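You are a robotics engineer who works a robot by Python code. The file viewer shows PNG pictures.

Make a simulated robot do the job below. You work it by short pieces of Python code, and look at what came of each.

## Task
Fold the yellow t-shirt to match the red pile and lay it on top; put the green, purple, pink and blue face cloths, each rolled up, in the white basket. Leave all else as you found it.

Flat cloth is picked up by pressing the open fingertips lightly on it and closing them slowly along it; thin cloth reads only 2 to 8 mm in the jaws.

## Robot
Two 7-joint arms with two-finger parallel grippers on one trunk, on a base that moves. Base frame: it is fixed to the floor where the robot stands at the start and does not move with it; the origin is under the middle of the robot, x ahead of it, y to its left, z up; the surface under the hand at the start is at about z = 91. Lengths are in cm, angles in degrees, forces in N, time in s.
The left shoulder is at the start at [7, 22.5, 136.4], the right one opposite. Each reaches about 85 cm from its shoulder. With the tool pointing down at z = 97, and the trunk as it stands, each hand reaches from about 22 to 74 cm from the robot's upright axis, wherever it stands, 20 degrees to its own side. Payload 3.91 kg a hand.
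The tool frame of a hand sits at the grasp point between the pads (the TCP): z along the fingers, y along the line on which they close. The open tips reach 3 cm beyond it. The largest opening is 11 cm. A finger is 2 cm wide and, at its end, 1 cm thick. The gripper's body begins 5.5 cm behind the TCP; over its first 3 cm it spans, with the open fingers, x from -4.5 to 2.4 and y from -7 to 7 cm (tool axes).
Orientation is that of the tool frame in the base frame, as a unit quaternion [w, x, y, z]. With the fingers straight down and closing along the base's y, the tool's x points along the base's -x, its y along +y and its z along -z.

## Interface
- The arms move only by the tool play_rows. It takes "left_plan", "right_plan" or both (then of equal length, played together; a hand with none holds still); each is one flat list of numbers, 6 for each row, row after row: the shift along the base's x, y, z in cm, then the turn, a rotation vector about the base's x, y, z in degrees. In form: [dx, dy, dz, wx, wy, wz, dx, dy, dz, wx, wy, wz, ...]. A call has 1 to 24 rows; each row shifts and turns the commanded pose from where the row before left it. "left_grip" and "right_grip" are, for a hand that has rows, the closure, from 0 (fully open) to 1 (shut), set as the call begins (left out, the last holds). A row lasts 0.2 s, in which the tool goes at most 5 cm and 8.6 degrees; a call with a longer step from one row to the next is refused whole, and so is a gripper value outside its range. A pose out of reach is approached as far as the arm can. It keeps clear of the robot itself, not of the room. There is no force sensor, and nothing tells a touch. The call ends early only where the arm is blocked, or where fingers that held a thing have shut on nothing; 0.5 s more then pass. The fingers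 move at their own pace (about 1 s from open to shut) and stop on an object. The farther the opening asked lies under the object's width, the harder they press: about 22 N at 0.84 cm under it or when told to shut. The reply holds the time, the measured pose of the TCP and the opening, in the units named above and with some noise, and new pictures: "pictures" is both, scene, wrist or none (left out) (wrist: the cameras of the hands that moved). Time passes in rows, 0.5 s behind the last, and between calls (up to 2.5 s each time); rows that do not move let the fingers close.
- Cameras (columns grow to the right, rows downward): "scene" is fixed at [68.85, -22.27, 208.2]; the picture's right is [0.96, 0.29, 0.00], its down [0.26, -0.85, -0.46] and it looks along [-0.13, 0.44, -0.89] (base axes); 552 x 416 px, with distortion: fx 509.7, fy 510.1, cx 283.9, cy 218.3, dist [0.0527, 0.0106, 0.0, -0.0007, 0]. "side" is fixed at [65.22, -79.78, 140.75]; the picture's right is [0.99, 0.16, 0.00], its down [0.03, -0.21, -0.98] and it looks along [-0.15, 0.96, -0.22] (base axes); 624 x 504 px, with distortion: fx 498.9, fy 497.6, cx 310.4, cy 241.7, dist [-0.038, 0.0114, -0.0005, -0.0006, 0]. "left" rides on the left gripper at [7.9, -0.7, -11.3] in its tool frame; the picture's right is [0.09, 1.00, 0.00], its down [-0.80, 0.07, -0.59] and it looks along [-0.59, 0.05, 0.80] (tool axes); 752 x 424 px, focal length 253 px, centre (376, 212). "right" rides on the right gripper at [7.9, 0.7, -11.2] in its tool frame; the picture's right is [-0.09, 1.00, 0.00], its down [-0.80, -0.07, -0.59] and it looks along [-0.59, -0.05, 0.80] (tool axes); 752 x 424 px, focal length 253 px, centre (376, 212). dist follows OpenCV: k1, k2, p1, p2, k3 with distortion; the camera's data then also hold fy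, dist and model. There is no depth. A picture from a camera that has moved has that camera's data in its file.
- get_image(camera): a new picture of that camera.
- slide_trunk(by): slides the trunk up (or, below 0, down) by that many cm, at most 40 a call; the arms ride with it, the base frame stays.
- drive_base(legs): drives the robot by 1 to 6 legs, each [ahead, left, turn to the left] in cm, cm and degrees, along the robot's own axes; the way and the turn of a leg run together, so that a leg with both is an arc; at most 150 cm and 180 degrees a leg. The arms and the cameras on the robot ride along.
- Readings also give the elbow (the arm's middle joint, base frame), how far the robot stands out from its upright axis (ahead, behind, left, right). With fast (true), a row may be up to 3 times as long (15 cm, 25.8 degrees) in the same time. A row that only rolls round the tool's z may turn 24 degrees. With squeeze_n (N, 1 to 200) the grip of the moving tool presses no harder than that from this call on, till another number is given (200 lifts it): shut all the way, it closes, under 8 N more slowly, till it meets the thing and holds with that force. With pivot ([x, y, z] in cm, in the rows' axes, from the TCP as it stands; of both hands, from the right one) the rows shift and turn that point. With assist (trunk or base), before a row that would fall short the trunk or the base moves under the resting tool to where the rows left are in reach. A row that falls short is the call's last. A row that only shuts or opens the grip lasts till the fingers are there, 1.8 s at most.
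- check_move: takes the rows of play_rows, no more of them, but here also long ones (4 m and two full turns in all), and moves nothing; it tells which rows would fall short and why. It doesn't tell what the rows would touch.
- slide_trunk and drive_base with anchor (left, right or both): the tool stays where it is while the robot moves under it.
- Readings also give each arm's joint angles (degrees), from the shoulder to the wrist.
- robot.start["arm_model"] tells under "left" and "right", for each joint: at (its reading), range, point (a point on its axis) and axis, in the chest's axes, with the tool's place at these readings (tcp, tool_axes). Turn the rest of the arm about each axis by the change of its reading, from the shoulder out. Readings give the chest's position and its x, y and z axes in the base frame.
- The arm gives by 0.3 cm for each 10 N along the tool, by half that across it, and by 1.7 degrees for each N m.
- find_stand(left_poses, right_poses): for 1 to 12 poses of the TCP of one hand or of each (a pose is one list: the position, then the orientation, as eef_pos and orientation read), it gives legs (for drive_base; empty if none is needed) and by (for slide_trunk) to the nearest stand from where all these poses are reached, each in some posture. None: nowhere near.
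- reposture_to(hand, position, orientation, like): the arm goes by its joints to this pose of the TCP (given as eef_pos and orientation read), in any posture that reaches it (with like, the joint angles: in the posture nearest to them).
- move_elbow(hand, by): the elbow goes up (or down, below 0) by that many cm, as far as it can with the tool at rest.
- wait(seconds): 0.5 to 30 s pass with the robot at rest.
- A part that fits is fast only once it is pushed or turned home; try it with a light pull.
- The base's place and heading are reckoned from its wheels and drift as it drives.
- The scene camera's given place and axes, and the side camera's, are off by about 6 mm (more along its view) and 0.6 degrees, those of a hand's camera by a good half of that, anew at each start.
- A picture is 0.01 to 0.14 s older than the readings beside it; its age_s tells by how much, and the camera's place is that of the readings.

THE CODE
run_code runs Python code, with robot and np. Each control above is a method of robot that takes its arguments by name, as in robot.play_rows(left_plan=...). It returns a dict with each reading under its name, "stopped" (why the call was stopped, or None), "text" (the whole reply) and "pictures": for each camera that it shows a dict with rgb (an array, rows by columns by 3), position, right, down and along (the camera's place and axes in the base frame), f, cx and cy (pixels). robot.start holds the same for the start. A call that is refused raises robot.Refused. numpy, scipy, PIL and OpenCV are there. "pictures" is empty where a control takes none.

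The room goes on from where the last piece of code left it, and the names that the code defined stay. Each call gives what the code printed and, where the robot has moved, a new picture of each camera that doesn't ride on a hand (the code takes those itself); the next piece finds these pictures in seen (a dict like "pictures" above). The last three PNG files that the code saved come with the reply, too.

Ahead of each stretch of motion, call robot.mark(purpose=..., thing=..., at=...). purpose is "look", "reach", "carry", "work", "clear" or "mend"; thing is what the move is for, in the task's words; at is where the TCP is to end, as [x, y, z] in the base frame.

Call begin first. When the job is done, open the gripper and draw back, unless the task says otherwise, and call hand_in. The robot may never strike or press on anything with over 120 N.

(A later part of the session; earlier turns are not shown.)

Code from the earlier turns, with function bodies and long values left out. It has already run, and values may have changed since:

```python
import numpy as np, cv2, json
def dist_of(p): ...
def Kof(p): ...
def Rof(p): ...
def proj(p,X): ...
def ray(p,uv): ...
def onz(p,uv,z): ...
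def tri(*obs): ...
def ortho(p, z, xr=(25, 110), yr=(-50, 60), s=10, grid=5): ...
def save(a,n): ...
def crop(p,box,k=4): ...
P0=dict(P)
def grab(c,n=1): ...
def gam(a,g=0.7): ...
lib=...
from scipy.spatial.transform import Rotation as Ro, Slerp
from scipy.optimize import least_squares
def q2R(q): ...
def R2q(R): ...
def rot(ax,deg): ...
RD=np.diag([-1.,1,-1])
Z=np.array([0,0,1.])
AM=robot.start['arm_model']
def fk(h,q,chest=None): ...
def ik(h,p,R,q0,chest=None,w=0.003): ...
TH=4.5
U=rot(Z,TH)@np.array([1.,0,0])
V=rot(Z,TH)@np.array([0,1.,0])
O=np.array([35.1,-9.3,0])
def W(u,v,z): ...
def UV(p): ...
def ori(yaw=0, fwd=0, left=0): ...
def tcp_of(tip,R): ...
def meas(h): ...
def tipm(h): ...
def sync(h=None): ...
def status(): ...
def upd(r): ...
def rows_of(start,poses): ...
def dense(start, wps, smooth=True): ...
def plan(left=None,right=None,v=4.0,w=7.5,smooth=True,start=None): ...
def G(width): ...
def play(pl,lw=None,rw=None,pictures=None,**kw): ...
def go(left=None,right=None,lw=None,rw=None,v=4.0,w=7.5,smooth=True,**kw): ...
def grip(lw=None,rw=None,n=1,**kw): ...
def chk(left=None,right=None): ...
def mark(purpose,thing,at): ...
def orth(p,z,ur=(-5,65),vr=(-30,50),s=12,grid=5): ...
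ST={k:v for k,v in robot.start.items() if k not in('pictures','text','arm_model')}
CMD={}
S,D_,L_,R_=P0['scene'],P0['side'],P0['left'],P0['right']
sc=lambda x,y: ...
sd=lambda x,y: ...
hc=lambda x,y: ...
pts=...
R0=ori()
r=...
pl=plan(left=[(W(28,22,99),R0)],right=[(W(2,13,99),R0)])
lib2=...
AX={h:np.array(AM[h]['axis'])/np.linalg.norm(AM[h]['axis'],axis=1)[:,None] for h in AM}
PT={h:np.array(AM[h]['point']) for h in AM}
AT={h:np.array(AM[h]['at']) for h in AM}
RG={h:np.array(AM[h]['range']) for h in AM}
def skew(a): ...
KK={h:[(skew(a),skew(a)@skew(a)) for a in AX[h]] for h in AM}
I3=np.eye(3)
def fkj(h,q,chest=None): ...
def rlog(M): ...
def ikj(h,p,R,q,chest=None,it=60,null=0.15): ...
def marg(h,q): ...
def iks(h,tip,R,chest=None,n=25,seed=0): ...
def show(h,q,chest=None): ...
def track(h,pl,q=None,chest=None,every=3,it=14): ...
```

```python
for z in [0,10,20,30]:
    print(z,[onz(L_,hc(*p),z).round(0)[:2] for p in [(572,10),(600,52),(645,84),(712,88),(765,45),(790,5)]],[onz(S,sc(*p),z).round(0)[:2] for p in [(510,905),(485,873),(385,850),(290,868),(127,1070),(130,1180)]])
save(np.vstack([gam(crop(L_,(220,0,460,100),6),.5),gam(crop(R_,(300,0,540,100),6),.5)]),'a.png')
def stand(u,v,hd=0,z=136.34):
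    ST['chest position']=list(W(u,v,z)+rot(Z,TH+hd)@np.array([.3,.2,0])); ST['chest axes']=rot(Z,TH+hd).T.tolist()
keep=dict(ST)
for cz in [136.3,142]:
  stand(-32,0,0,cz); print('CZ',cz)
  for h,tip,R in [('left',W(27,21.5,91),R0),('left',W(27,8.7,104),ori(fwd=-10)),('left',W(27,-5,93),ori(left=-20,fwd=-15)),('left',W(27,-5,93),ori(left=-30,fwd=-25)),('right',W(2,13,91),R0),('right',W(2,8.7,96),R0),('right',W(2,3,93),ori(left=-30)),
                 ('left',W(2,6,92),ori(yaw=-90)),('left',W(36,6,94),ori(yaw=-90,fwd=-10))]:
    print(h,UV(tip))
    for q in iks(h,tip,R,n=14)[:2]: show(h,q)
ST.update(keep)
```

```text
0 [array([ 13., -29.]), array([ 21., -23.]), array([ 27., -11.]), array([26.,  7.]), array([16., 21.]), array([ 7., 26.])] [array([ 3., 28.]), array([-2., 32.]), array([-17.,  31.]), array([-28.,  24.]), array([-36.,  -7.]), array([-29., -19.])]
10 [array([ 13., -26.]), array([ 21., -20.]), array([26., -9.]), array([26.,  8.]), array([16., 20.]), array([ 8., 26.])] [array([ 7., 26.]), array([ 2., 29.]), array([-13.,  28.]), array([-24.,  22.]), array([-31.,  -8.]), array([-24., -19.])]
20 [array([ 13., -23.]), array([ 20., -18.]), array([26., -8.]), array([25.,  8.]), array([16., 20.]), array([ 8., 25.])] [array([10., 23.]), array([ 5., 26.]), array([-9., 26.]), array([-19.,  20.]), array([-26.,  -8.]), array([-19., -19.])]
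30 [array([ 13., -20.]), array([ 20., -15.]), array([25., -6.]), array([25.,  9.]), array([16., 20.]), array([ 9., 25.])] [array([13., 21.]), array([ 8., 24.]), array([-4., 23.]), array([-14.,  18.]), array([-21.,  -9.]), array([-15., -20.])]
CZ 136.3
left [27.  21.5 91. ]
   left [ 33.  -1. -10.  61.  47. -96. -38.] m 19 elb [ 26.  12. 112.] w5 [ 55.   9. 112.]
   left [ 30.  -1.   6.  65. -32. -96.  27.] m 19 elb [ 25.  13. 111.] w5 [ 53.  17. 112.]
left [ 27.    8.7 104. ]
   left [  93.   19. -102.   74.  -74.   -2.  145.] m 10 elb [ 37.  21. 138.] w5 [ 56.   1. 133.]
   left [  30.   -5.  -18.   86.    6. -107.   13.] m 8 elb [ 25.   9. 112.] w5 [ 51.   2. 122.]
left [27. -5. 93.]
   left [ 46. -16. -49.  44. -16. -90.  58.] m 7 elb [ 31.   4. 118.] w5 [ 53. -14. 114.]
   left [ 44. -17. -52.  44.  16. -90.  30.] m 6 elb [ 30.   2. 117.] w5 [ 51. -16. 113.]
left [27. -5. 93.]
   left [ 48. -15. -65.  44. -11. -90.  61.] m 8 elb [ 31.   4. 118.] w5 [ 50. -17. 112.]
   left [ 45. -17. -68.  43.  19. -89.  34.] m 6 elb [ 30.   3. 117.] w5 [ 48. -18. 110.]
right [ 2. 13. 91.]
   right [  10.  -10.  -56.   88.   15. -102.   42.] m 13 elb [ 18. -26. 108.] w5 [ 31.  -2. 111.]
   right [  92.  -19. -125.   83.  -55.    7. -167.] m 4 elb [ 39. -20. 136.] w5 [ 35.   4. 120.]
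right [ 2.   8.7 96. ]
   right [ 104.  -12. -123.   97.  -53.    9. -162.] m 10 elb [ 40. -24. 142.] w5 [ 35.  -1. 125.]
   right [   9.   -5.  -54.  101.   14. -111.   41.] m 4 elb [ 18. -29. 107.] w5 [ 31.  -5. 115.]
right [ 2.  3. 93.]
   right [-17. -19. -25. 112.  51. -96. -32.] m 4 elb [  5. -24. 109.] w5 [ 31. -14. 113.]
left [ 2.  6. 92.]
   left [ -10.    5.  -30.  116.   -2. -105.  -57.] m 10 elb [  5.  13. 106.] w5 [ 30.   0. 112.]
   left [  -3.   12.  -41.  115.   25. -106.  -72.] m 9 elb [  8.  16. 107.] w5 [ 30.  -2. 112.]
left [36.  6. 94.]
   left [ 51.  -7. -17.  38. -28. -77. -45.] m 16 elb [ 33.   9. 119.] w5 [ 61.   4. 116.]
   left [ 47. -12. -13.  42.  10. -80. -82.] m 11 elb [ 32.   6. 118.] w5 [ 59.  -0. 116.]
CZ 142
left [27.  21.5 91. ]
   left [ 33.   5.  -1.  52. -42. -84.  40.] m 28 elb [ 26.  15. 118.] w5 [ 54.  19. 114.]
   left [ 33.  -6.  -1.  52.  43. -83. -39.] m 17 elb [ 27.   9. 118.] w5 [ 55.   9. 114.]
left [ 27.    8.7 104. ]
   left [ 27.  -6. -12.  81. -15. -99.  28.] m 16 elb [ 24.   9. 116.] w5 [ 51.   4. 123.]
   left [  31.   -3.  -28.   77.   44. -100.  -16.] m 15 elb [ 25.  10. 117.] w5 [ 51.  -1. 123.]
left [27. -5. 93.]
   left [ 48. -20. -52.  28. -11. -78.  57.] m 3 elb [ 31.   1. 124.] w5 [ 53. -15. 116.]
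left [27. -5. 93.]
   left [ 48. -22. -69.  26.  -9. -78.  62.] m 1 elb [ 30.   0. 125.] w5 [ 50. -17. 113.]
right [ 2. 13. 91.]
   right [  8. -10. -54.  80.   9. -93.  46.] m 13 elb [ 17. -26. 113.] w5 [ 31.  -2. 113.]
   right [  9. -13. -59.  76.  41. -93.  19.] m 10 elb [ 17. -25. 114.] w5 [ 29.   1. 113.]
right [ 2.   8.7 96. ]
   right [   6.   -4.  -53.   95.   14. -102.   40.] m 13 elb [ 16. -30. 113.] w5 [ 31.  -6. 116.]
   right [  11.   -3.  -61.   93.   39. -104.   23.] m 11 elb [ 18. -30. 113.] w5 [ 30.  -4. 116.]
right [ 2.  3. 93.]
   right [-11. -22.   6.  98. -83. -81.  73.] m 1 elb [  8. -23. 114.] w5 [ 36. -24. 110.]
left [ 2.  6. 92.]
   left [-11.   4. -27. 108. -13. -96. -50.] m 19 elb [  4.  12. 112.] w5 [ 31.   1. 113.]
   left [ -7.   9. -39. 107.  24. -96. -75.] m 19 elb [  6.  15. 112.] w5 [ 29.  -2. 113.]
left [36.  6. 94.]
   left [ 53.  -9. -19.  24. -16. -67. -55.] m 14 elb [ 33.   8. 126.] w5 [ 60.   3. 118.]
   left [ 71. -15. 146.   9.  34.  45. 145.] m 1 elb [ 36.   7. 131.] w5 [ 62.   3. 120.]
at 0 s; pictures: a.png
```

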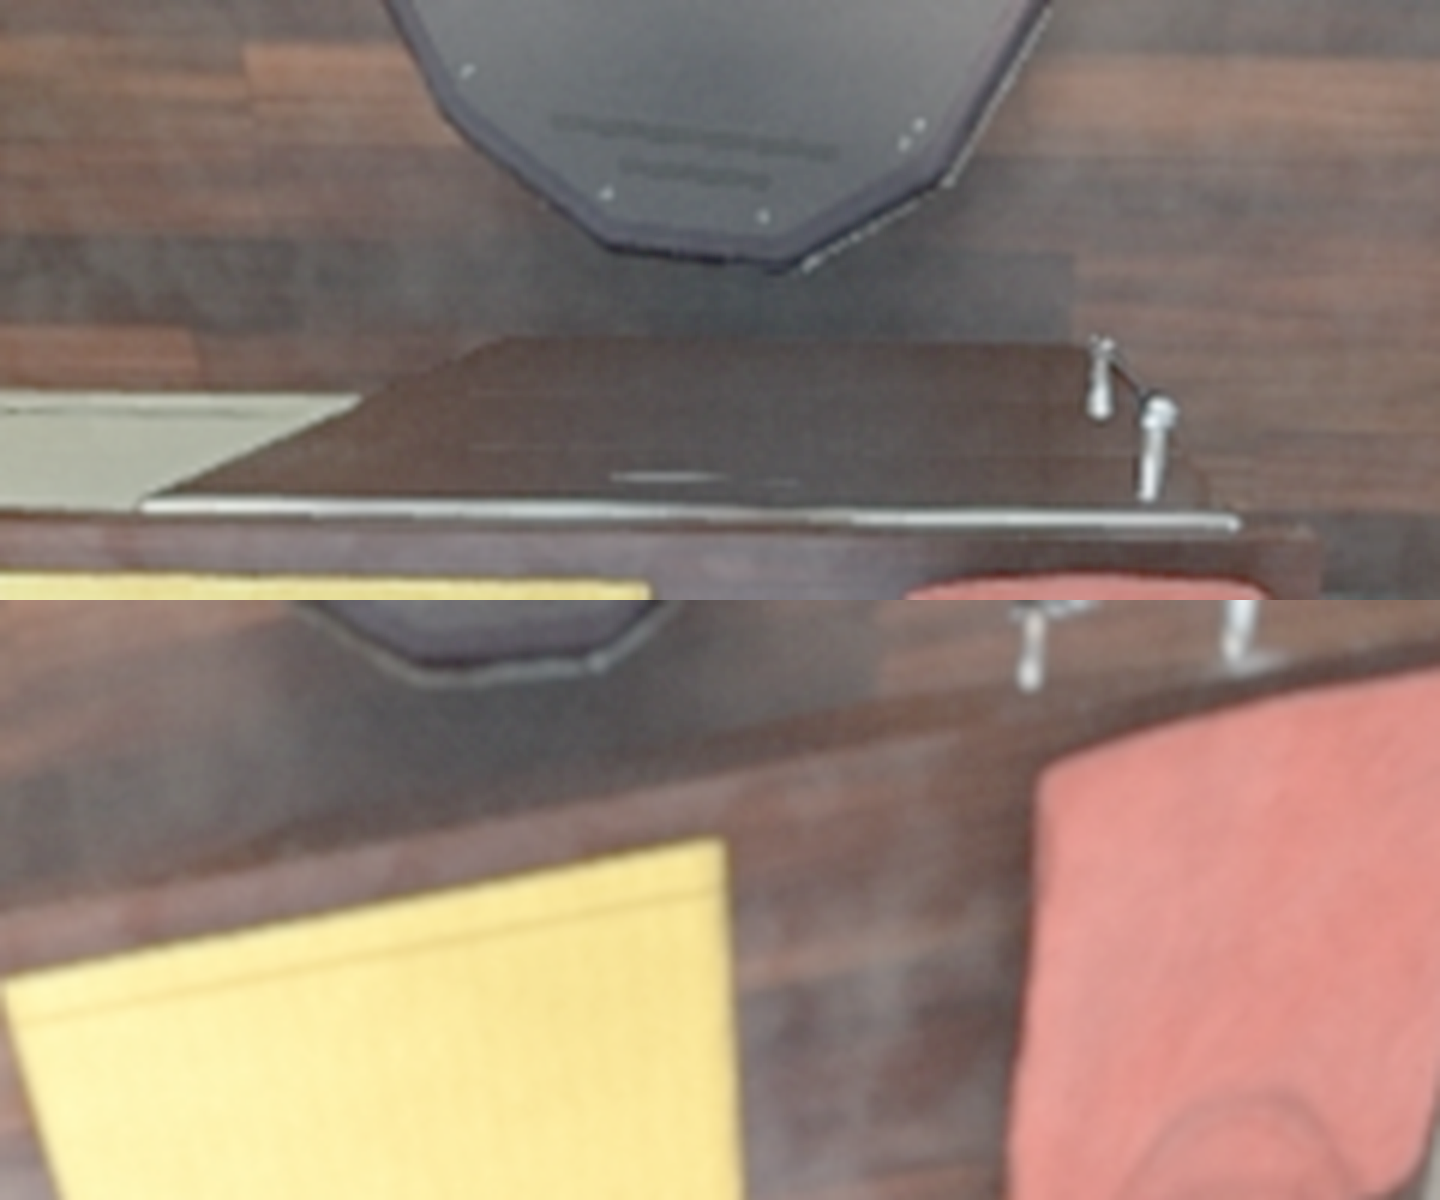

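```python
lib3=r'''
def spheres(h,q,chest=None):
    a,B,pts,ax=fkj(h,np.array(q,float),chest); S_=[]
    def seg(p,r_,n,rad):
        for t in np.linspace(0,1,n): S_.append(np.r_[p+(r_-p)*t,rad])
    seg(pts[2],pts[3],5,5.2); seg(pts[3],pts[4],7,4.6); seg(pts[4],pts[5],2,4.6); seg(pts[5],a-12*B[:,2],2,4.4)
    for y in(-4.5,0,4.5): S_.append(np.r_[a+B@np.array([-1,y,-8.]),3.5])
    S_.append(np.r_[a+B@np.array([8,0,-12.]),3.2])
    return np.array(S_)
def clear2(ql,qr,chest=None):
    A=spheres('left',ql,chest);B=spheres('right',qr,chest)
    return float((np.linalg.norm(A[:,None,:3]-B[None,:,:3],axis=2)-A[:,None,3]-B[None,:,3]).min())
def manifold(h,tip,R,q0,chest=None,step=6,nmax=70):
    p=tcp_of(tip,R); q,e=ikj(h,p,R,q0,chest,null=0)
    if e>.2: return []
    out=[q]
    for sg in(1,-1):
        x=q.copy(); prev=None; L=[]
        for i in range(nmax):
            a,B,pts,ax=fkj(h,x,chest); J=np.vstack([np.cross(ax,a-pts).T,20*ax.T]); n=np.linalg.svd(J)[2][-1]
            if prev is None: n=n*sg
            elif n@prev<0: n=-n
            prev=n; y=x+step*n
            if marg(h,y)<1.5: break
            x,e=ikj(h,p,R,y,chest,it=5,null=0)
            if e>.2: break
            L.append(x)
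        out=out+L if sg==1 else L[::-1]+out
    return out
'''
exec(lib3)
keep=dict(ST); stand(-32,0,0,138)
QL=np.array([33,0,-10,60,0,-95,0.]); QR=np.array([10,-10,-56,88,15,-102,42.])
for (tl,Rl,tr,Rr) in [(W(27,21.5,91),R0,W(2,13,91),R0),(W(27,8.7,104),ori(fwd=-8,left=-5),W(2,8.7,96),ori(left=-5)),(W(27,-4.5,93),ori(left=-15,fwd=-18),W(2,3.5,93),ori(left=-20))]:
    ML=manifold('left',tl,Rl,QL); MR=manifold('right',tr,Rr,QR)
    print('---',len(ML),len(MR))
    for q in ML[::6]: show('left',q); print('      best clear',round(max([clear2(q,r) for r in MR[::2]]),1))
    for q in MR[::6]: show('right',q)
ST.update(keep)
```

```text
--- 85 34
   left [ 56. -21.  48.  41.  81. -40. -95.] m 2 elb [ 34.   4. 123.] w5 [ 61.   9. 119.]
      best clear 0.7
   left [ 49. -16.  23.  41.  81. -62. -84.] m 3 elb [ 32.   5. 120.] w5 [ 60.   8. 117.]
      best clear -2.2
   left [ 41. -10.   1.  46.  74. -82. -69.] m 10 elb [ 30.   8. 117.] w5 [ 58.   7. 114.]
      best clear -3.5
   left [ 34.  -4.  -7.  56.  54. -91. -46.] m 19 elb [ 27.  10. 115.] w5 [ 56.   8. 113.]
      best clear -3.2
   left [ 30.  -2.  -6.  63.  29. -93. -23.] m 21 elb [ 25.  12. 113.] w5 [ 54.  11. 113.]
      best clear -1.6
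   left [ 28.  -1.  -1.  66.   2. -94.  -0.] m 21 elb [ 24.  12. 113.] w5 [ 53.  14. 112.]
      best clear -0.1
   left [ 30.   0.   3.  64. -26. -94.  23.] m 21 elb [ 25.  13. 113.] w5 [ 53.  17. 113.]
      best clear 1.2
   left [ 34.   2.   6.  57. -52. -92.  46.] m 23 elb [ 27.  14. 114.] w5 [ 55.  19. 113.]
      best clear 2.8
   left [ 41.   7.  -1.  47. -73. -83.  69.] m 11 elb [ 29.  17. 117.] w5 [ 57.  21. 114.]
      best clear 4.9
   left [ 48.  14. -22.  41. -81. -64.  85.] m 3 elb [ 31.  20. 120.] w5 [ 59.  21. 116.]
      best clear 8.0
   left [ 56.  19. -47.  41. -81. -43.  96.] m 3 elb [ 32.  22. 123.] w5 [ 60.  19. 119.]
      best clear 10.3
   left [ 65.  22. -72.  44. -78. -21. 106.] m 6 elb [ 34.  23. 126.] w5 [ 61.  17. 120.]
      best clear 10.3
   left [ 74.  22. -97.  48. -70.  -2. 116.] m 14 elb [ 35.  23. 130.] w5 [ 60.  15. 120.]
      best clear 10.3
   left [  84.   20. -122.   54.  -59.   14.  130.] m 25 elb [ 36.  22. 134.] w5 [ 59.  13. 120.]
      best clear 10.3
   left [  93.   15. -143.   60.  -42.   26.  145.] m 4 elb [ 37.  20. 138.] w5 [ 58.  12. 120.]
      best clear 10.3
   right [  20.  -14.  -72.   73.   79. -105.   -7.] m 5 elb [ 22. -24. 111.] w5 [ 29.   4. 111.]
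   right [  15.  -11.  -65.   81.   52. -101.   14.] m 12 elb [ 20. -25. 110.] w5 [ 29.   1. 112.]
   right [  10.  -10.  -58.   85.   24. -100.   35.] m 13 elb [ 18. -26. 109.] w5 [ 30.  -1. 112.]
   right [  7. -10. -51.  86.  -4. -99.  56.] m 13 elb [ 16. -26. 109.] w5 [ 32.  -3. 112.]
   right [   7.  -14.  -43.   84.  -32. -100.   76.] m 9 elb [ 16. -25. 110.] w5 [ 35.  -3. 112.]
   right [   8.  -18.  -35.   79.  -59. -102.   97.] m 5 elb [ 16. -23. 110.] w5 [ 38.  -3. 111.]
--- 29 27
   left [  42.    2.  -43.   72.   62. -113.  -25.] m 2 elb [ 30.  12. 117.] w5 [ 53.  -4. 122.]
      best clear -0.8
   left [  36.   -0.  -33.   78.   35. -108.   -5.] m 7 elb [ 28.  12. 115.] w5 [ 52.  -2. 122.]
      best clear -1.1
   left [  33.   -3.  -23.   81.    7. -107.   14.] m 8 elb [ 26.  10. 114.] w5 [ 52.   1. 123.]
      best clear -0.9
   left [  32.   -7.  -13.   80.  -21. -107.   34.] m 8 elb [ 26.   8. 114.] w5 [ 53.   3. 123.]
      best clear -0.6
   left [  34.  -12.   -3.   76.  -48. -110.   54.] m 5 elb [ 27.   6. 115.] w5 [ 54.   5. 123.]
      best clear -1.0
   right [  20.   -1.  -69.   96.   66. -112.    5.] m 3 elb [ 23. -31. 110.] w5 [ 30.  -3. 115.]
   right [  10.   -2.  -58.  101.   38. -107.   22.] m 8 elb [ 18. -30. 109.] w5 [ 30.  -5. 116.]
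   right [   3.   -5.  -48.  103.   10. -105.   39.] m 10 elb [ 15. -29. 108.] w5 [ 31.  -7. 116.]
   right [  -1.  -10.  -39.  102.  -19. -105.   57.] m 10 elb [ 12. -27. 109.] w5 [ 33.  -9. 115.]
   right [  -4.  -18.  -29.   99.  -48. -108.   75.] m 5 elb [ 11. -23. 110.] w5 [ 35.  -9. 115.]
--- 37 27
   left [ 38. -20. -48.  44.  45. -80.   2.] m 3 elb [ 27.   1. 117.] w5 [ 49. -18. 112.]
      best clear -4.7
   left [ 38. -14. -51.  51.  20. -85.  26.] m 9 elb [ 28.   4. 116.] w5 [ 49. -15. 113.]
      best clear -2.5
   left [ 40. -11. -50.  53.  -6. -86.  50.] m 12 elb [ 29.   6. 117.] w5 [ 51. -12. 114.]
      best clear 0.1
   left [ 45. -11. -49.  48. -32. -83.  74.] m 12 elb [ 30.   6. 118.] w5 [ 53. -11. 115.]
      best clear 2.5
   left [ 53. -12. -55.  39. -54. -75.  97.] m 11 elb [ 33.   5. 122.] w5 [ 56. -11. 117.]
      best clear 4.3
   left [ 63. -16. -71.  29. -66. -57. 116.] m 7 elb [ 35.   3. 126.] w5 [ 57. -13. 119.]
      best clear 5.4
   left [ 70. -21. -93.  23. -70. -35. 129.] m 2 elb [ 35.   1. 128.] w5 [ 57. -16. 121.]
      best clear 5.5
   right [  -2.   -5.  -44.  104.   80. -100.  -36.] m 4 elb [ 12. -30. 108.] w5 [ 31.  -9. 114.]
   right [-10.  -8. -37. 108.  52. -95. -18.] m 15 elb [  8. -29. 109.] w5 [ 30. -11. 114.]
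   right [-16. -10. -30. 111.  24. -93.   2.] m 13 elb [  5. -28. 109.] w5 [ 30. -14. 113.]
   right [-18. -14. -22. 112.  -5. -93.  22.] m 9 elb [  4. -26. 110.] w5 [ 31. -16. 112.]
   right [-18. -19. -14. 110. -34. -94.  41.] m 4 elb [  4. -24. 111.] w5 [ 32. -18. 112.]
at 0 s; pictures: none, as the robot has not moved
```

```python
def foldkeys(s):
    # s=+1 left side, -1 right side; far and near hand poses
    far=[(W(27,21.5*s,91),R0),(W(27,17*s,100),ori(left=-3*s)),(W(27,8.7*s,103),ori(fwd=-5,left=-8*s)),(W(27,0*s,100),ori(fwd=-8,left=-14*s)),(W(27,-4.5*s,93),ori(left=-20*s,fwd=-10))]
    near=[(W(2,13.3*s,91),R0),(W(2,12*s,94),ori(left=-3*s)),(W(2,8.7*s,95.5),ori(left=-8*s)),(W(2,5.5*s,94.5),ori(left=-14*s)),(W(2,3.8*s,92.5),ori(left=-20*s))]
    return far,near
def evalstand(u,v,hd,cz,s,farh='left'):
    keep=dict(ST); stand(u,v,hd,cz); far,near=foldkeys(s)
    K={'left':far,'right':near} if farh=='left' else {'left':near,'right':far}
    q={'left':np.array([25,5,-20,70,0,-95,0.]),'right':np.array([25,5,-20,70,0,-95,0.])}; E=0;M=99;C=99
    for i in range(5):
        for h in q:
            t,R=K[h][i]; q[h],e=ikj(h,tcp_of(t,R),R,q[h],it=25); E=max(E,e); M=min(M,marg(h,q[h]))
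        C=min(C,clear2(q['left'],q['right']))
    ST.update(keep); return round(E,1),round(M),round(C,1)
for hd in [0,-20,-35,-50]:
  for cz in [137,143]:
    for v in [0,8,16,24,32]:
        print(hd,cz,v,'L',evalstand(-32,v,hd,cz,1),'R',evalstand(-32,v,hd,cz,-1))
```

```text
0 137 0 L (0.0, 3, -1.1) R (14.6, 1, 4.6)
0 137 8 L (3.8, 1, 1.6) R (19.9, 1, 6.7)
0 137 16 L (8.9, 1, 1.7) R (21.2, 1, 2.7)
0 137 24 L (14.6, 1, -0.3) R (31.4, 1, 8.2)
0 137 32 L (20.2, 1, 3.1) R (35.3, 1, 10.4)
0 143 0 L (0.6, 1, 0.2) R (9.7, 1, 4.1)
0 143 8 L (5.0, 1, 2.0) R (15.8, 1, 1.6)
0 143 16 L (10.8, 1, 1.1) R (20.4, 1, 3.6)
0 143 24 L (16.6, 1, -0.1) R (33.1, 1, 8.6)
0 143 32 L (22.7, 1, 3.6) R (38.4, 1, 13.0)
-20 137 0 L (0.7, 1, -1.3) R (0.1, 1, -3.1)
-20 137 8 L (0.5, 1, 2.1) R (4.6, 1, 4.8)
-20 137 16 L (0.4, 1, 3.8) R (10.6, 1, 6.0)
-20 137 24 L (5.4, 1, 4.3) R (18.6, 1, 7.7)
-20 137 32 L (12.8, 1, 3.1) R (25.4, 1, 7.8)
-20 143 0 L (0.5, 1, -2.2) R (1.4, 5, -1.0)
-20 143 8 L (0.0, 7, 1.7) R (6.5, 3, 5.9)
-20 143 16 L (2.4, 1, 4.1) R (14.4, 1, 7.1)
-20 143 24 L (8.2, 1, 3.2) R (23.1, 1, 7.4)
-20 143 32 L (14.5, 1, 3.1) R (31.8, 1, 7.8)
-35 137 0 L (3.7, 1, -2.4) R (0.0, 3, -5.4)
-35 137 8 L (1.6, 1, 0.1) R (0.0, 4, -1.3)
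-35 137 16 L (1.5, 1, 3.3) R (3.9, 6, 5.3)
-35 137 24 L (0.5, 1, 4.8) R (9.7, 1, 2.1)
-35 137 32 L (6.1, 1, 2.8) R (16.0, 1, 3.6)
-35 143 0 L (3.8, 1, -2.9) R (0.0, 4, -6.6)
-35 143 8 L (0.0, 1, -0.5) R (0.7, 8, 1.0)
-35 143 16 L (0.0, 4, 3.3) R (6.0, 8, 5.6)
-35 143 24 L (2.6, 1, 5.2) R (11.8, 1, 1.4)
-35 143 32 L (8.1, 1, 1.1) R (18.0, 1, 2.9)
-50 137 0 L (6.0, 1, -5.8) R (1.4, 1, -5.7)
-50 137 8 L (2.7, 1, -2.5) R (0.0, 3, -4.2)
-50 137 16 L (2.2, 1, 0.3) R (0.0, 6, 0.4)
-50 137 24 L (2.0, 1, 4.3) R (4.0, 11, 7.1)
-50 137 32 L (3.0, 1, 6.2) R (9.9, 1, 3.2)
-50 143 0 L (6.3, 1, -6.6) R (1.5, 1, -7.7)
-50 143 8 L (2.8, 1, -2.3) R (0.0, 2, -5.8)
-50 143 16 L (0.9, 1, 1.1) R (0.7, 8, 3.2)
-50 143 24 L (0.9, 1, 4.4) R (6.0, 12, 6.1)
-50 143 32 L (2.9, 1, 6.3) R (12.0, 1, 2.6)
at 0 s; pictures: none, as the robot has not moved
```

```python
def evalB(u,v,hd,cz,s,yaw=0,verbose=False,ft=10):
    keep=dict(ST); stand(u,v,hd,cz); far,near=foldkeys(s)
    fh,nh=('left','right') if s>0 else ('right','left')
    far=[(t,R@rot(Z,yaw)) for t,R in far]
    K={fh:far,nh:near}
    q={fh:np.array([80,20,-110,54,-60,10,120.-abs(yaw)]),nh:np.array([10,-5,-50,80,0,-95,40.])}; E=0;M=99;C=99
    for i in range(5):
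        for h in q:
            t,R=K[h][i]; q[h],e=ikj(h,tcp_of(t,R),R,q[h],it=25); E=max(E,e); M=min(M,marg(h,q[h]))
            if verbose: show(h,q[h])
        C=min(C,clear2(q['left'],q['right']))
        if verbose: print(round(e,1),clear2(q['left'],q['right']))
    ST.update(keep); return round(E,1),round(M),round(C,1)
for u in [-32,-31]:
 for cz in [134,138,141,144]:
    for v in [-4,0,4]:
        print(u,cz,v,evalB(u,v,0,cz,1),evalB(u,v,0,cz,1,180))
evalB(-31.5,0,0,139,1,0,True)
evalB(-31.5,0,0,139,-1,0,True)
```

```text
-32 134 -4 (0.0, 2, 4.2) (0.0, 4, 4.2)
-32 134 0 (0.0, 1, 3.0) (0.0, 2, 3.1)
-32 134 4 (1.0, 1, 0.7) (1.0, 1, 0.7)
-32 138 -4 (0.0, 3, 4.0) (0.0, 6, 4.2)
-32 138 0 (0.0, 2, 2.6) (0.0, 2, 2.9)
-32 138 4 (1.7, 1, 2.9) (1.7, 1, 2.9)
-32 141 -4 (0.0, 3, 3.8) (0.0, 7, 4.1)
-32 141 0 (0.1, 1, 1.5) (0.1, 1, 1.5)
-32 141 4 (2.5, 1, 3.2) (2.5, 1, 3.6)
-32 144 -4 (0.0, 5, 3.1) (0.0, 5, 3.6)
-32 144 0 (1.2, 1, 3.3) (1.2, 1, 3.3)
-32 144 4 (3.4, 1, 1.7) (3.5, 1, 1.9)
-31 134 -4 (0.0, 1, 5.1) (0.0, 1, 5.1)
-31 134 0 (0.0, 1, 3.4) (0.0, 3, 3.5)
-31 134 4 (0.6, 1, 1.2) (0.6, 1, 1.2)
-31 138 -4 (0.0, 3, 5.0) (0.0, 5, 5.1)
-31 138 0 (0.0, 1, 3.5) (0.0, 3, 3.6)
-31 138 4 (1.2, 1, 2.7) (1.2, 1, 1.2)
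-31 141 -4 (0.0, 3, 4.8) (0.0, 7, 5.0)
-31 141 0 (0.0, 2, 2.9) (0.0, 2, 3.2)
-31 141 4 (1.9, 1, 3.4) (2.0, 1, 3.5)
-31 144 -4 (0.0, 5, 4.1) (0.0, 7, 4.3)
-31 144 0 (0.4, 1, 2.5) (0.4, 1, 2.5)
-31 144 4 (2.9, 1, 2.3) (2.7, 1, 1.6)
   left [  75.   23. -101.   50.  -68.    0.  119.] m 16 elb [ 35.  23. 131.] w5 [ 60.  14. 120.]
   right [  8. -10. -54.  85.   7. -98.  48.] m 13 elb [ 17. -26. 110.] w5 [ 32.  -2. 112.]
0.0 10.20217099358349
   left [  86.   20. -104.   60.  -77.    2.  130.] m 7 elb [ 37.  22. 137.] w5 [ 61.   8. 129.]
   right [   6.   -8.  -52.   93.    8. -101.   45.] m 14 elb [ 16. -28. 110.] w5 [ 31.  -4. 114.]
0.0 10.05518690312603
   left [  91.    8. -107.   60.  -79.    0.  143.] m 5 elb [ 39.  16. 139.] w5 [ 59.  -3. 132.]
   right [  -1.   -5.  -46.  103.   10. -101.   36.] m 14 elb [ 13. -30. 109.] w5 [ 31.  -8. 115.]
0.0 7.959900797147613
   left [  82.  -15. -104.   33.  -82.   -9.  139.] m 2 elb [ 38.   4. 135.] w5 [ 59. -14. 129.]
   right [-10.  -5. -37. 109.  12. -96.  23.] m 18 elb [  9. -30. 109.] w5 [ 30. -12. 114.]
0.0 7.794049175803385
   left [ 53. -20. -46.  26. -32. -83.  72.] m 3 elb [ 33.   1. 124.] w5 [ 56. -13. 116.]
   right [-18. -12. -27. 110.  13. -91.   9.] m 11 elb [  5. -27. 111.] w5 [ 30. -14. 113.]
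0.0 2.8640915752928215
   right [  75.   23. -101.   50.  -68.    0.  118.] m 16 elb [ 40. -41. 131.] w5 [ 64. -29. 120.]
   left [  8. -10. -55.  84.   7. -98.  48.] m 13 elb [ 15.   5. 110.] w5 [ 33. -17. 112.]
0.0 10.202207910836972
   right [  86.   21. -104.   60.  -77.    2.  130.] m 7 elb [ 42. -40. 137.] w5 [ 63. -22. 129.]
   left [   6.   -8.  -52.   93.    8. -101.   45.] m 14 elb [ 14.   6. 110.] w5 [ 32. -15. 114.]
0.0 10.057703104090027
   right [  91.    8. -107.   61.  -79.    0.  143.] m 5 elb [ 42. -34. 139.] w5 [ 60. -12. 132.]
   left [  -1.   -5.  -47.  103.   10. -101.   37.] m 14 elb [ 10.   7. 109.] w5 [ 31. -11. 115.]
0.0 7.963421530780068
   right [  82.  -14. -105.   34.  -82.   -9.  139.] m 2 elb [ 40. -22. 135.] w5 [ 58.  -1. 129.]
   left [-10.  -5. -37. 109.  12. -96.  24.] m 18 elb [  6.   7. 109.] w5 [ 30.  -7. 114.]
0.0 7.798452082568704
   right [ 53. -20. -46.  26. -34. -82.  74.] m 3 elb [ 35. -20. 124.] w5 [ 56.  -2. 116.]
   left [-18. -12. -27. 109.  13. -90.   9.] m 11 elb [  2.   4. 111.] w5 [ 29.  -5. 113.]
0.0 2.9806331351976425
at 0 s; pictures: none, as the robot has not moved
```

```python
def drive_to(u,v,hd=0,**kw):
    x,y,h=ST['robot x, y, heading']; T=W(u,v,0); dh=TH+hd-h
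    d=rot(Z,-(h+dh/2))@np.array([T[0]-x,T[1]-y,0]); k=1 if abs(dh)<1e-3 else np.radians(dh/2)/np.sin(np.radians(dh/2))
    leg=[round(float(d[0]*k),2),round(float(d[1]*k),2),round(float(dh),2)]; print('leg',leg)
    r=upd(robot.drive_base(legs=[leg],**kw)); sync(); return r
mark('reach','yellow t-shirt',W(2,13,105))
r=drive_to(-31.5,0,0); print(r['text']); status()
PL=grab('left',3); PR=grab('right',3)
save(np.hstack([orth(PL,91.1,s=10),orth(PR,91.1,s=10)]),'a.png')
```

```text
leg [3.23, -11.76, 4.5]
t: 1.9
left_eef_pos: [27.17, 7.99, 154.27]
left_orientation: [-0.001, -0.038, 0.999, 0.002]
left_gripper_width: 11.0
left_joint angles: [18.5, 146.3, 25.4, 107.2, 53.2, 115.2, -92.9]
left_elbow: [1.3, 26.5, 161.1]
right_eef_pos: [41.55, -13.61, 153.33]
right_orientation: [-0.002, -0.042, 0.999, 0.001]
right_gripper_width: 11.0
right_joint angles: [164.3, 12.5, -137.9, 78.8, 69.8, 110.9, -71.8]
right_elbow: [22.5, -38.1, 164.4]
trunk travel left (down, up): [-85.9, 8.1]
robot x, y, heading: [3.9, -11.76, 4.8]
stands out: [45.0, 26.0, 46.0, 36.0]
chest position: [4.27, -12.05, 136.34]
chest axes: [[0.9965, 0.0831, -0.0032], [-0.0831, 0.9965, 0.0019], [0.0034, -0.0016, 1.0]]
left tip uvz [ -6.55  17.87 151.27] w 11.0 err [0. 0. 0.] 0.0 q [18.5, 146.3, 25.4, 107.2, 53.2, 115.2, -92.9] elb [1.3, 26.5, 161.1]
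right tip uvz [  6.08  -4.8  150.33] w 11.0 err [0. 0. 0.] 0.0 q [164.3, 12.5, -137.9, 78.8, 69.8, 110.9, -71.8] elb [22.5, -38.1, 164.4]
t 1.9 chest [4.27, -12.05, 136.34] base [3.9, -11.76, 4.8]
at 2 s; pictures: scene, side, a.png
```

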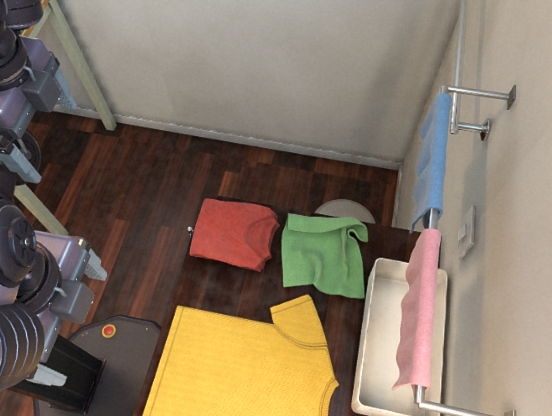

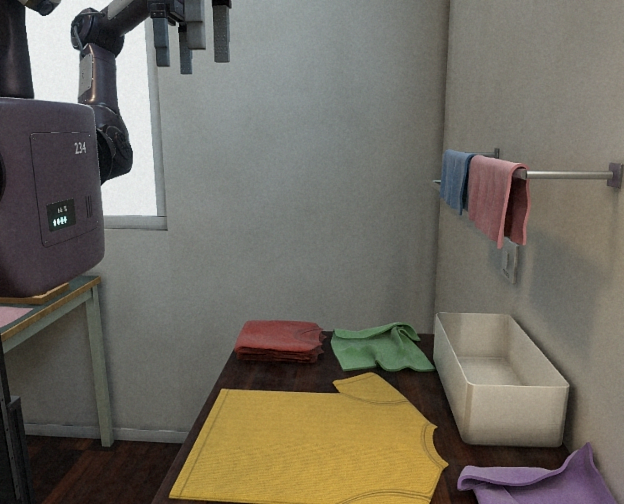

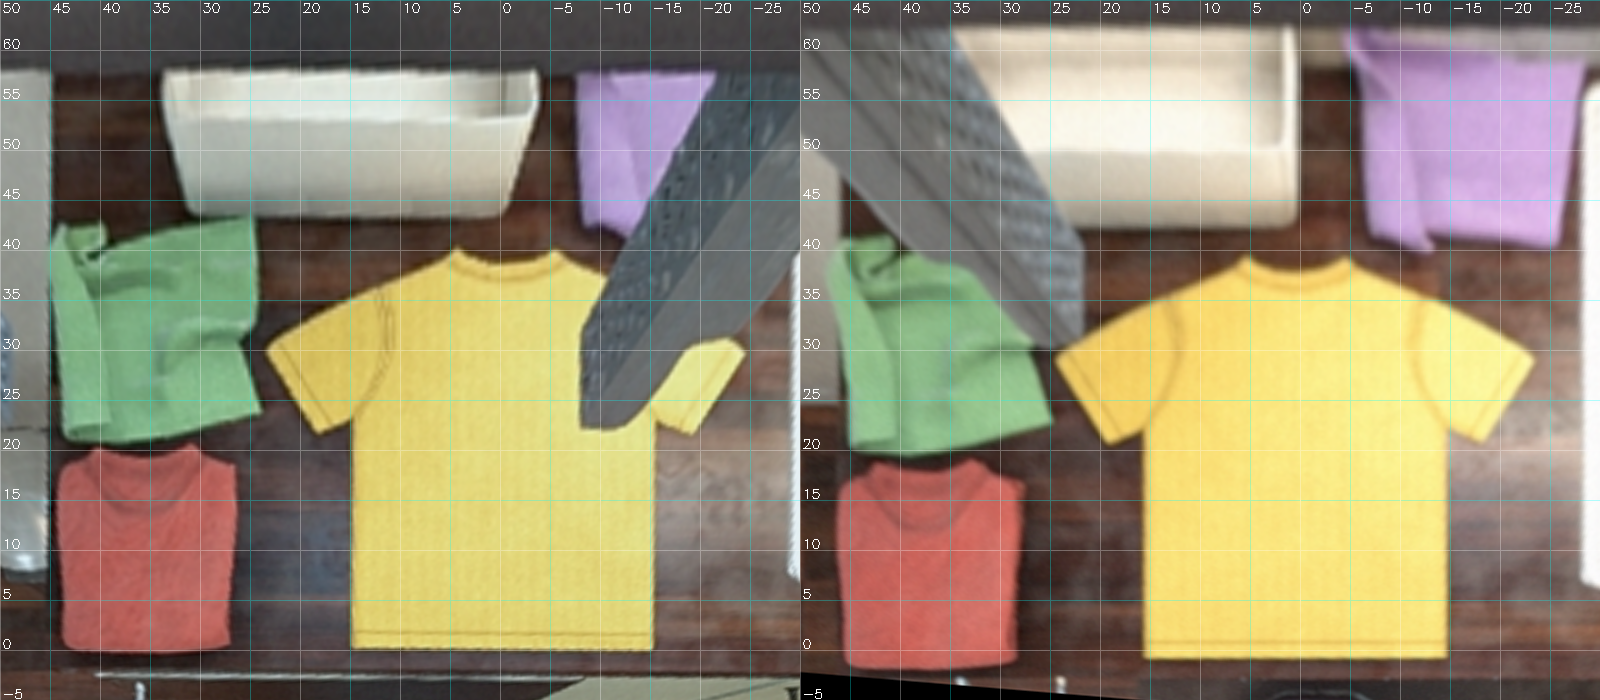

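```python
def repost(h,tip,R,like):
    q,e=ikj(h,tcp_of(tip,R),R,like,it=30); print('like',q.round(0),round(e,2))
    r=upd(robot.reposture_to(hand=h,position=[float(x) for x in tcp_of(tip,R)],orientation=R2q(R),like=[float(x) for x in q]))
    CMD[h]=(tcp_of(tip,R),R); return r
mark('reach','yellow t-shirt',W(2,13,102))
try:
    r=repost('right',W(2,13,99),R0,[8,-10,-54,90,7,-104,48]); status()
    mark('reach','yellow t-shirt',W(27,21,103))
    r=repost('left',W(27,21,100),R0,[86,20,-110,60,-70,5,130]); status()
except robot.Refused as e: print('refused',e)
```

```text
like [  12.  -13.  -54.   97.    5. -114.   51.] 0.01
refused it found no way there; nothing moved
at 2 s; pictures: scene, side
```

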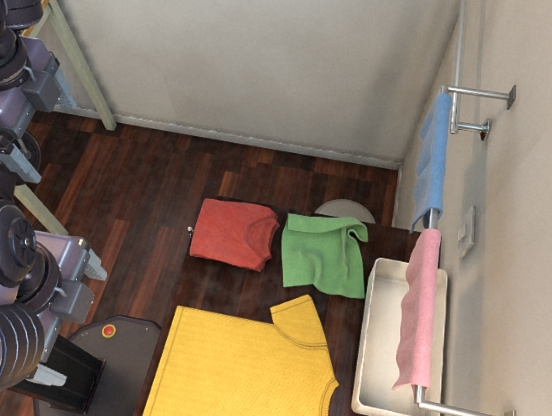

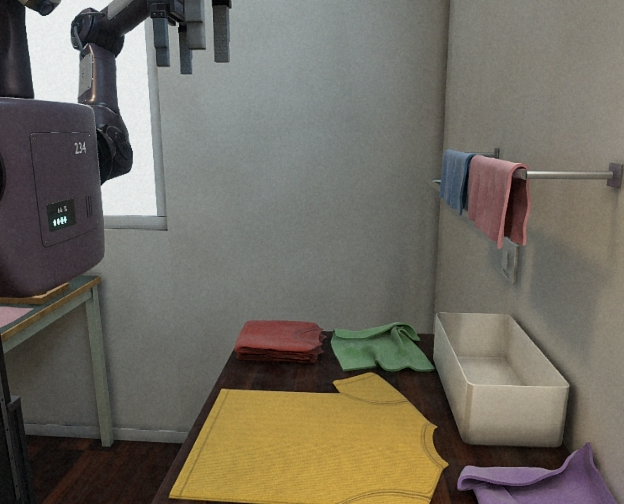

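```python
def jpath(h,q0,q1,n=12,verbose=False):
    q0=np.array(q0,float);q1=np.array(q1,float); Ps=np.array([fkj(h,q0+(q1-q0)*t)[0] for t in np.linspace(0,1,n+1)])
    a,b=Ps[0],Ps[-1]; d=b-a; t=np.clip((Ps-a)@d/(d@d),0,1); dev=np.linalg.norm(Ps-a-t[:,None]*d,axis=1)
    if verbose:
        for s,p in zip(np.linspace(0,1,n+1),Ps):
            q=q0+(q1-q0)*s; _,B,pts,_=fkj(h,q); print(UV(p).round(0),'dir',B[:,2].round(1),'elb',UV(pts[3]).round(0))
    return round(dev.max(),1),round(min(a[2],b[2])-Ps[:,2].min(),1)
qr0=ST['right_joint angles']; ql0=ST['left_joint angles']
print(jpath('right',qr0,[12,-13,-54,97,5,-114,51],verbose=True))
qb,e=ikj('left',tcp_of(W(27,21,100),R0),R0,[86,20,-110,60,-70,5,130]); print(qb,e)
print(jpath('left',ql0,qb,verbose=True))
for h,q0,tip in [('right',qr0,W(2,13,97)),('left',ql0,W(27,21,99))]:
  for yaw in [0,180]:
    R=ori(yaw=yaw)
    for q in iks(h,tip,R,n=30):
        print(yaw,end=''); show(h,q); print('        ',jpath(h,q0,q))
```

```text
[  6.  -5. 153.] dir [-0.  0. -1.] elb [-15. -28. 164.]
[  4.   4. 148.] dir [-0.4  0.2 -0.9] elb [ -9. -27. 162.]
[  1.  13. 146.] dir [-0.6  0.4 -0.6] elb [ -4. -26. 158.]
[  0.  20. 147.] dir [-0.7  0.6 -0.2] elb [  1. -24. 153.]
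[  1.  25. 148.] dir [-0.7  0.7  0.1] elb [  4. -23. 148.]
[  5.  28. 148.] dir [-0.4  0.8  0.4] elb [  5. -22. 141.]
[ 10.  30. 146.] dir [-0.   0.9  0.5] elb [  6. -21. 135.]
[ 15.  30. 141.] dir [0.4 0.8 0.4] elb [  5. -19. 129.]
[ 18.  29. 134.] dir [0.6 0.8 0.1] elb [  2. -18. 123.]
[ 19.  27. 124.] dir [ 0.7  0.6 -0.2] elb [ -1. -17. 118.]
[ 16.  23. 115.] dir [ 0.6  0.4 -0.6] elb [ -6. -16. 113.]
[ 10.  18. 108.] dir [ 0.4  0.2 -0.9] elb [-11. -15. 110.]
[  2.  13. 102.] dir [ 0.  0. -1.] elb [-17. -14. 108.]
(np.float64(31.1), np.float64(0.0))
[  91.88861158   28.34078388 -108.43204536   66.26384152  -74.38796345
    8.57067882  128.56336597] 3.761791751778299e-14
[ -7.  18. 154.] dir [ 0.  0. -1.] elb [-31.  38. 161.]
[ -5.  21. 157.] dir [ 0.  -0.4 -0.9] elb [-32.  42. 157.]
[ -2.  26. 159.] dir [ 0.1 -0.7 -0.7] elb [-32.  46. 153.]
[  3.  31. 159.] dir [ 0.3 -0.9 -0.4] elb [-31.  49. 148.]
[  9.  36. 157.] dir [ 0.4 -0.9 -0.1] elb [-29.  51. 144.]
[ 16.  39. 152.] dir [ 0.5 -0.9  0. ] elb [-25.  52. 140.]
[ 23.  39. 144.] dir [ 0.6 -0.8  0.1] elb [-21.  52. 136.]
[ 29.  35. 135.] dir [ 0.6 -0.8 -0. ] elb [-17.  51. 134.]
[ 32.  29. 126.] dir [ 0.6 -0.8 -0.2] elb [-12.  49. 132.]
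[ 32.  22. 117.] dir [ 0.4 -0.8 -0.5] elb [ -7.  47. 132.]
[ 31.  18. 110.] dir [ 0.3 -0.6 -0.7] elb [ -3.  43. 133.]
[ 28.  18. 104.] dir [ 0.1 -0.4 -0.9] elb [  0.  39. 134.]
[ 27.  21. 103.] dir [-0.  0. -1.] elb [  3.  35. 137.]
(np.float64(27.4), np.float64(0.0))
0   right [ 103.  -19. -120.   90.  -56.   12. -161.] m 4 elb [ 39. -21. 142.] w5 [ 35.   3. 126.]
         (np.float64(13.4), np.float64(0.0))
0   right [  13.  -10.  -58.   95.   17. -111.   44.] m 4 elb [ 20. -26. 108.] w5 [ 31.  -1. 116.]
         (np.float64(30.4), np.float64(0.0))
180   right [  92.  -14. -111.   87.  -69.    3.   11.] m 9 elb [ 41. -23. 136.] w5 [ 36.   4. 126.]
         (np.float64(15.5), np.float64(0.0))
180   right [   8.  -14.  -50.   95.   -7. -111. -122.] m 4 elb [ 17. -25. 108.] w5 [ 33.  -2. 116.]
         (np.float64(32.1), np.float64(0.0))
0   left [  90.   28. -106.   65.  -75.    7.  127.] m 9 elb [ 35.  26. 136.] w5 [ 60.  13. 128.]
         (np.float64(28.3), np.float64(0.0))
0   left [  30.   -2.    0.   79.   -4. -109.    4.] m 6 elb [ 26.  11. 111.] w5 [ 53.  14. 119.]
         (np.float64(52.2), np.float64(0.0))
0   left [  32.    4.  -14.   76.   33. -110.  -23.] m 5 elb [ 26.  14. 112.] w5 [ 54.  11. 118.]
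         (np.float64(52.3), np.float64(0.0))
0   left [ 108.  -22.  144.   73.   48.   28. -144.] m 1 elb [ 37.   3. 143.] w5 [ 57.  16. 128.]
         (np.float64(64.7), np.float64(3.4))
180   left [  92.   28. -111.   66.  -72.   10.  -51.] m 12 elb [ 35.  25. 137.] w5 [ 60.  13. 128.]
         (np.float64(27.1), np.float64(0.0))
180   left [  35.   -8.   18.   73.  -49. -112. -143.] m 3 elb [ 28.   9. 113.] w5 [ 54.  17. 118.]
         (np.float64(54.0), np.float64(0.0))
180   left [  36.    7.  -22.   72.   54. -113.  142.] m 2 elb [ 28.  15. 113.] w5 [ 55.   9. 118.]
         (np.float64(53.1), np.float64(0.0))
180   left [108. -22. 144.  73.  48.  28.  36.] m 1 elb [ 37.   3. 143.] w5 [ 57.  16. 128.]
         (np.float64(64.7), np.float64(3.4))
at 2 s; pictures: none, as the robot has not moved
```

```python
def foldk(s,yaw=180,ft=22,st=15):
    far=[(W(27,21.5*s,91),ori(yaw)),(W(27,17*s,100),ori(yaw,-5,-2*s)),(W(27,8.7*s,103),ori(yaw,-ft*.5,-st*.3*s)),(W(27,0*s,100),ori(yaw,-ft*.85,-st*.7*s)),(W(27,-4.5*s,93),ori(yaw,-ft,-st*s))]
    near=[(W(2,13.3*s,91),ori(yaw)),(W(2,12*s,94),ori(yaw,0,-3*s)),(W(2,8.7*s,95.5),ori(yaw,0,-10*s)),(W(2,5.5*s,94.5),ori(yaw,0,-20*s)),(W(2,3.8*s,92.5),ori(yaw,0,-30*s))]
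    return far,near
far,near=foldk(1)
q={'left':np.array([92,28,-111,66,-72,10,-51.]),'right':np.array([92,-14,-111,87,-69,3,11.])}
for i in range(5):
    for h,K in (('left',far),('right',near)):
        t,R=K[i]; q[h],e=ikj(h,tcp_of(t,R),R,q[h],it=25); show(h,q[h]); print('      e',round(e,2))
    print(round(clear2(q['left'],q['right']),1))
# tilt range about the roll axis
for cz in [130,136.3,144]:
  ch=np.array(ST['chest position']); ch[2]=cz
  for fam,q0 in (('A',[0,5,-30,110,0,-100,-57.]),('B',[90,20,-110,90,-60,0,80.])):
    for u in [4,10,16,24]:
        res=[]
        for sg in(1,-1):
            q,e=ikj('left',tcp_of(W(u,6,92),ori(-90)),ori(-90),q0,ch); a=0
            while a<90:
                R=ori(-90,sg*(a+5)); q,e=ikj('left',tcp_of(W(u,6,92),R),R,q,ch,it=18)
                if e>.2: break
                a+=5
            res.append(sg*a)
        print(cz,fam,u,res,end=' | ')
    print()
```

```text
left [  81.   25. -108.   56.  -67.    5.  -56.] m 17 elb [ 36.  24. 131.] w5 [ 60.  14. 120.]
      e 0.0
   right [  80.  -15. -111.   78.  -70.   -6.    4.] m 8 elb [ 40. -22. 130.] w5 [ 37.   4. 120.]
      e 0.0
9.8
   left [  92.   26. -108.   73.  -72.    2.  -43.] m 12 elb [ 36.  25. 137.] w5 [ 58.   8. 129.]
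      e 0.0
   right [  84.   -9. -109.   88.  -69.   -6.    7.] m 14 elb [ 41. -25. 133.] w5 [ 37.   1. 123.]
      e 0.0
8.5
   left [  98.   15. -111.   76.  -72.   -0.  -30.] m 12 elb [ 38.  19. 140.] w5 [ 56.  -1. 132.]
      e 0.0
   right [  85.    5. -108.  102.  -63.  -10.    5.] m 21 elb [ 43. -32. 133.] w5 [ 38.  -5. 124.]
      e 0.0
7.7
   left [  92.   -2. -112.   65.  -73.  -10.  -23.] m 11 elb [ 39.  10. 137.] w5 [ 54. -12. 128.]
      e 0.0
   right [  76.   23. -104.  111.  -55.  -17.   -9.] m 29 elb [ 41. -41. 129.] w5 [ 40. -14. 122.]
      e 0.0
5.9
   left [  75.  -15. -104.   41.  -73.  -29.  -35.] m 8 elb [ 37.   3. 129.] w5 [ 55. -17. 120.]
      e 0.0
   right [ 63.  36. -98. 112. -45. -18. -28.] m 32 elb [ 37. -48. 124.] w5 [ 40. -21. 117.]
      e 0.0
4.6
130 A 4 [0, -70] | 130 A 10 [0, -80] | 130 A 16 [0, -90] | 130 A 24 [10, -90] | 
130 B 4 [50, -45] | 130 B 10 [40, -50] | 130 B 16 [30, -90] | 130 B 24 [15, -90] | 
136.3 A 4 [10, -70] | 136.3 A 10 [10, -50] | 136.3 A 16 [15, -90] | 136.3 A 24 [25, -90] | 
136.3 B 4 [50, -45] | 136.3 B 10 [40, -80] | 136.3 B 16 [30, -90] | 136.3 B 24 [15, -90] | 
144 A 4 [25, -90] | 144 A 10 [35, -90] | 144 A 16 [35, -90] | 144 A 24 [20, -90] | 
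144 B 4 [45, -80] | 144 B 10 [35, -90] | 144 B 16 [25, -90] | 144 B 24 [10, -90] |
at 2 s; pictures: none, as the robot has not moved
```

```python
R180=ori(180)
cands=[]
for u in [12,18,24]:
  for v in [22,28,34,40]:
    for z in [102,110]:
      for lf in [0,20,40]:
        R=ori(180,-10,lf); q,e=ikj('left',tcp_of(W(u,v,z),R),R,[92,28,-111,66,-72,10,-51.],it=25)
        if e<.2: cands.append((jpath('left',ql0,q)[0],u,v,z,lf,q.round(0),round(marg('left',q))))
ok=[c for c in cands if c[0]<18.5]
ok.sort(key=lambda c:np.linalg.norm([c[1]-27,c[2]-21,c[3]-95])+c[4]*.2)
for c in ok[:8]: print(c)
mark('reach','yellow t-shirt',W(2,13,102))
try:
    r=repost('right',W(2,13,99),R180,[92,-14,-111,87,-69,3,11]); status()
except robot.Refused as e: print('refused',e)
```

```text
(np.float64(18.0), 18, 22, 110, 0, array([ 111.,   50., -112.,  109.,  -75.,    2.,  -32.]), 9)
(np.float64(18.4), 18, 28, 110, 0, array([ 110.,   59., -111.,  108.,  -77.,    2.,  -42.]), 7)
(np.float64(15.5), 12, 22, 110, 0, array([ 113.,   57., -111.,  123.,  -77.,    0.,  -25.]), 7)
(np.float64(16.2), 12, 28, 110, 0, array([ 111.,   68., -109.,  122.,  -80.,   -1.,  -37.]), 4)
(np.float64(17.3), 12, 34, 110, 0, array([ 109.,   77., -106.,  118.,  -83.,   -1.,  -50.]), 1)
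(np.float64(16.3), 12, 22, 110, 20, array([ 97.,  75., -96., 122., -68.,   8., -40.]), 16)
(np.float64(16.9), 12, 28, 110, 20, array([ 97.,  82., -95., 118., -71.,  11., -51.]), 13)
(np.float64(18.2), 12, 34, 110, 20, array([ 97.,  87., -95., 111., -74.,  15., -62.]), 10)
like [  96.  -14. -110.   89.  -68.    6.   14.] 0.0
left tip uvz [ -6.67  18.37 151.24] w 11.0 err [-0.16  0.5  -0.03] 0.3 q [18.5, 146.4, 25.5, 107.3, 53.2, 115.1, -92.8] elb [1.2, 26.5, 161.1]
right tip uvz [ 2.13 13.18 98.92] w 11.0 err [ 0.13  0.19 -0.08] 0.2 q [95.2, -13.0, -109.5, 89.8, -69.3, 5.2, 13.1] elb [40.6, -22.7, 138.4]
t 5.6 chest [4.16, -11.54, 136.38] base [3.88, -11.72, 4.8]
at 6 s; pictures: scene, side
```

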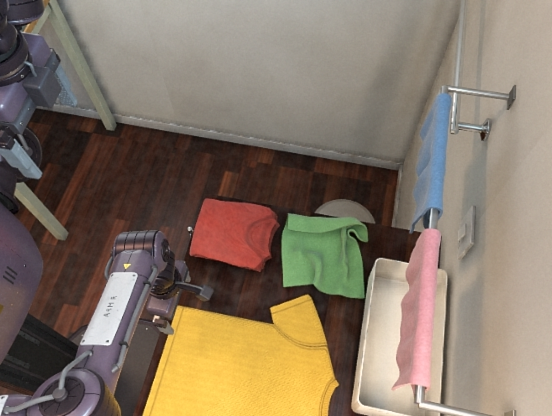

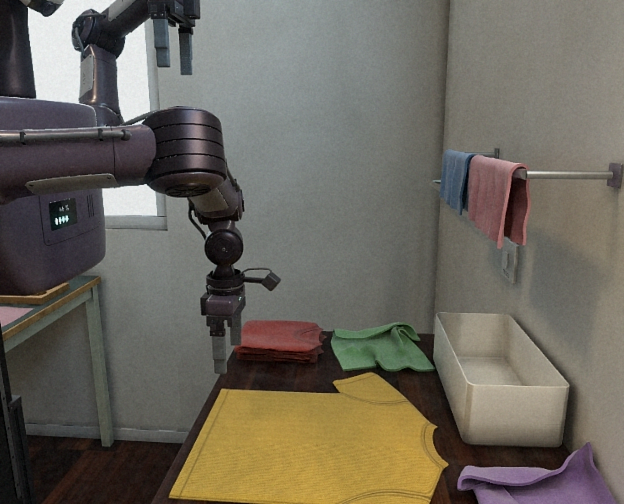

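```python
mark('reach','yellow t-shirt',W(27,21,94))
try:
    r=repost('left',W(18,26,110),ori(180,-10),[110,56,-111,108,-76,2,-39]); status()
    chk(left=[(W(27,21,96),R180),(W(27,21,91),R180)]+foldk(1)[0][1:],right=[(W(2,13,95),R180),(W(2,13,91),R180)]+foldk(1)[1][1:])
except robot.Refused as e: print('refused',e)
```

```text
like [ 112.   55. -113.  109.  -76.    2.  -38.] 0.0
left tip uvz [ 18.01  26.02 110.04] w 11.0 err [0.   0.02 0.04] 0.1 q [109.0, 56.3, -108.0, 109.6, -78.3, 1.0, -37.6] elb [24.3, 36.5, 141.7]
right tip uvz [ 2.08 13.15 98.95] w 11.0 err [ 0.08  0.16 -0.05] 0.2 q [95.4, -12.9, -109.3, 90.4, -69.4, 5.1, 13.5] elb [40.6, -22.8, 138.4]
t 10.7 chest [4.32, -11.48, 136.3] base [3.88, -11.72, 4.8]
every row is in reach
at 11 s; pictures: scene, side
```

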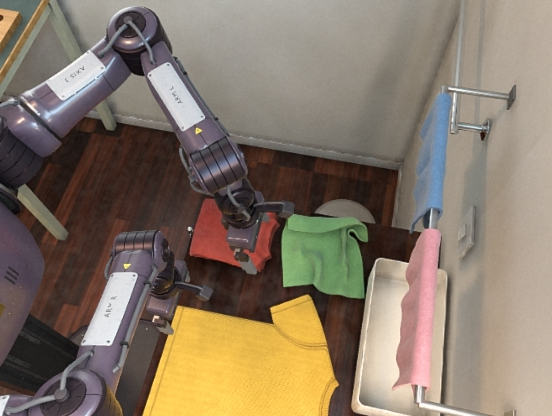

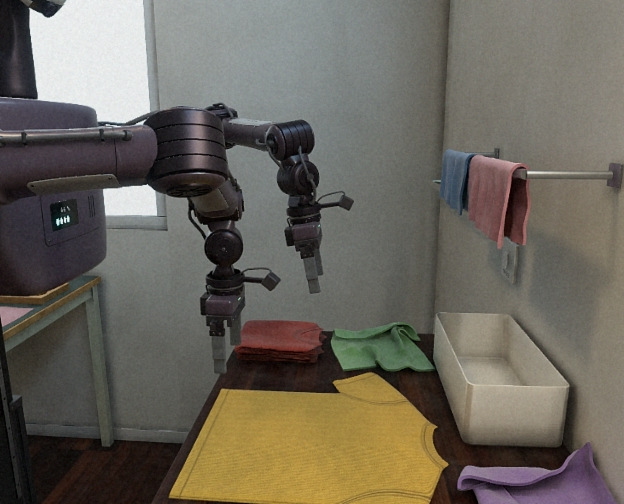

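```python
A1={h:grab(h,2) for h in('left','right')}
go(left=[(W(25.5,21.5,99),ori(180,-2)),(W(27,20.7,93),R180)],right=[(W(2.2,13,96),R180),(W(2.2,12.9,93),R180)],lw=4,rw=4)
status()
A2={h:grab(h,2) for h in('left','right')}
def both(A,k=2,g=.85): return np.vstack([gam(crop(A[h],(0,0,752,300),k),g) for h in('left','right')])
save(both(A1),'a.png'); save(both(A2),'b.png')
save(np.vstack([np.hstack([orth(A['left'],91.1,(15,35),(10,30),30,1),orth(A['right'],91.1,(-5,15),(3,23),30,1)]) for A in(A1,A2)]),'c.png')
```

```text
left tip uvz [27.02 20.6  92.99] w 4.03 err [ 0.02 -0.08 -0.01] 0.4 q [88.9, 24.0, -118.5, 63.7, -62.8, 11.4, -47.5] elb [36.0, 24.1, 134.9]
right tip uvz [ 2.28 12.92 92.96] w 3.96 err [ 0.08  0.05 -0.04] 0.4 q [88.9, -15.1, -115.9, 84.8, -64.6, 1.0, 10.7] elb [40.2, -21.8, 134.9]
t 13.1 chest [4.43, -11.54, 136.32] base [3.88, -11.72, 4.8]
at 13 s; pictures: scene, side, a.png, b.png, c.png
```

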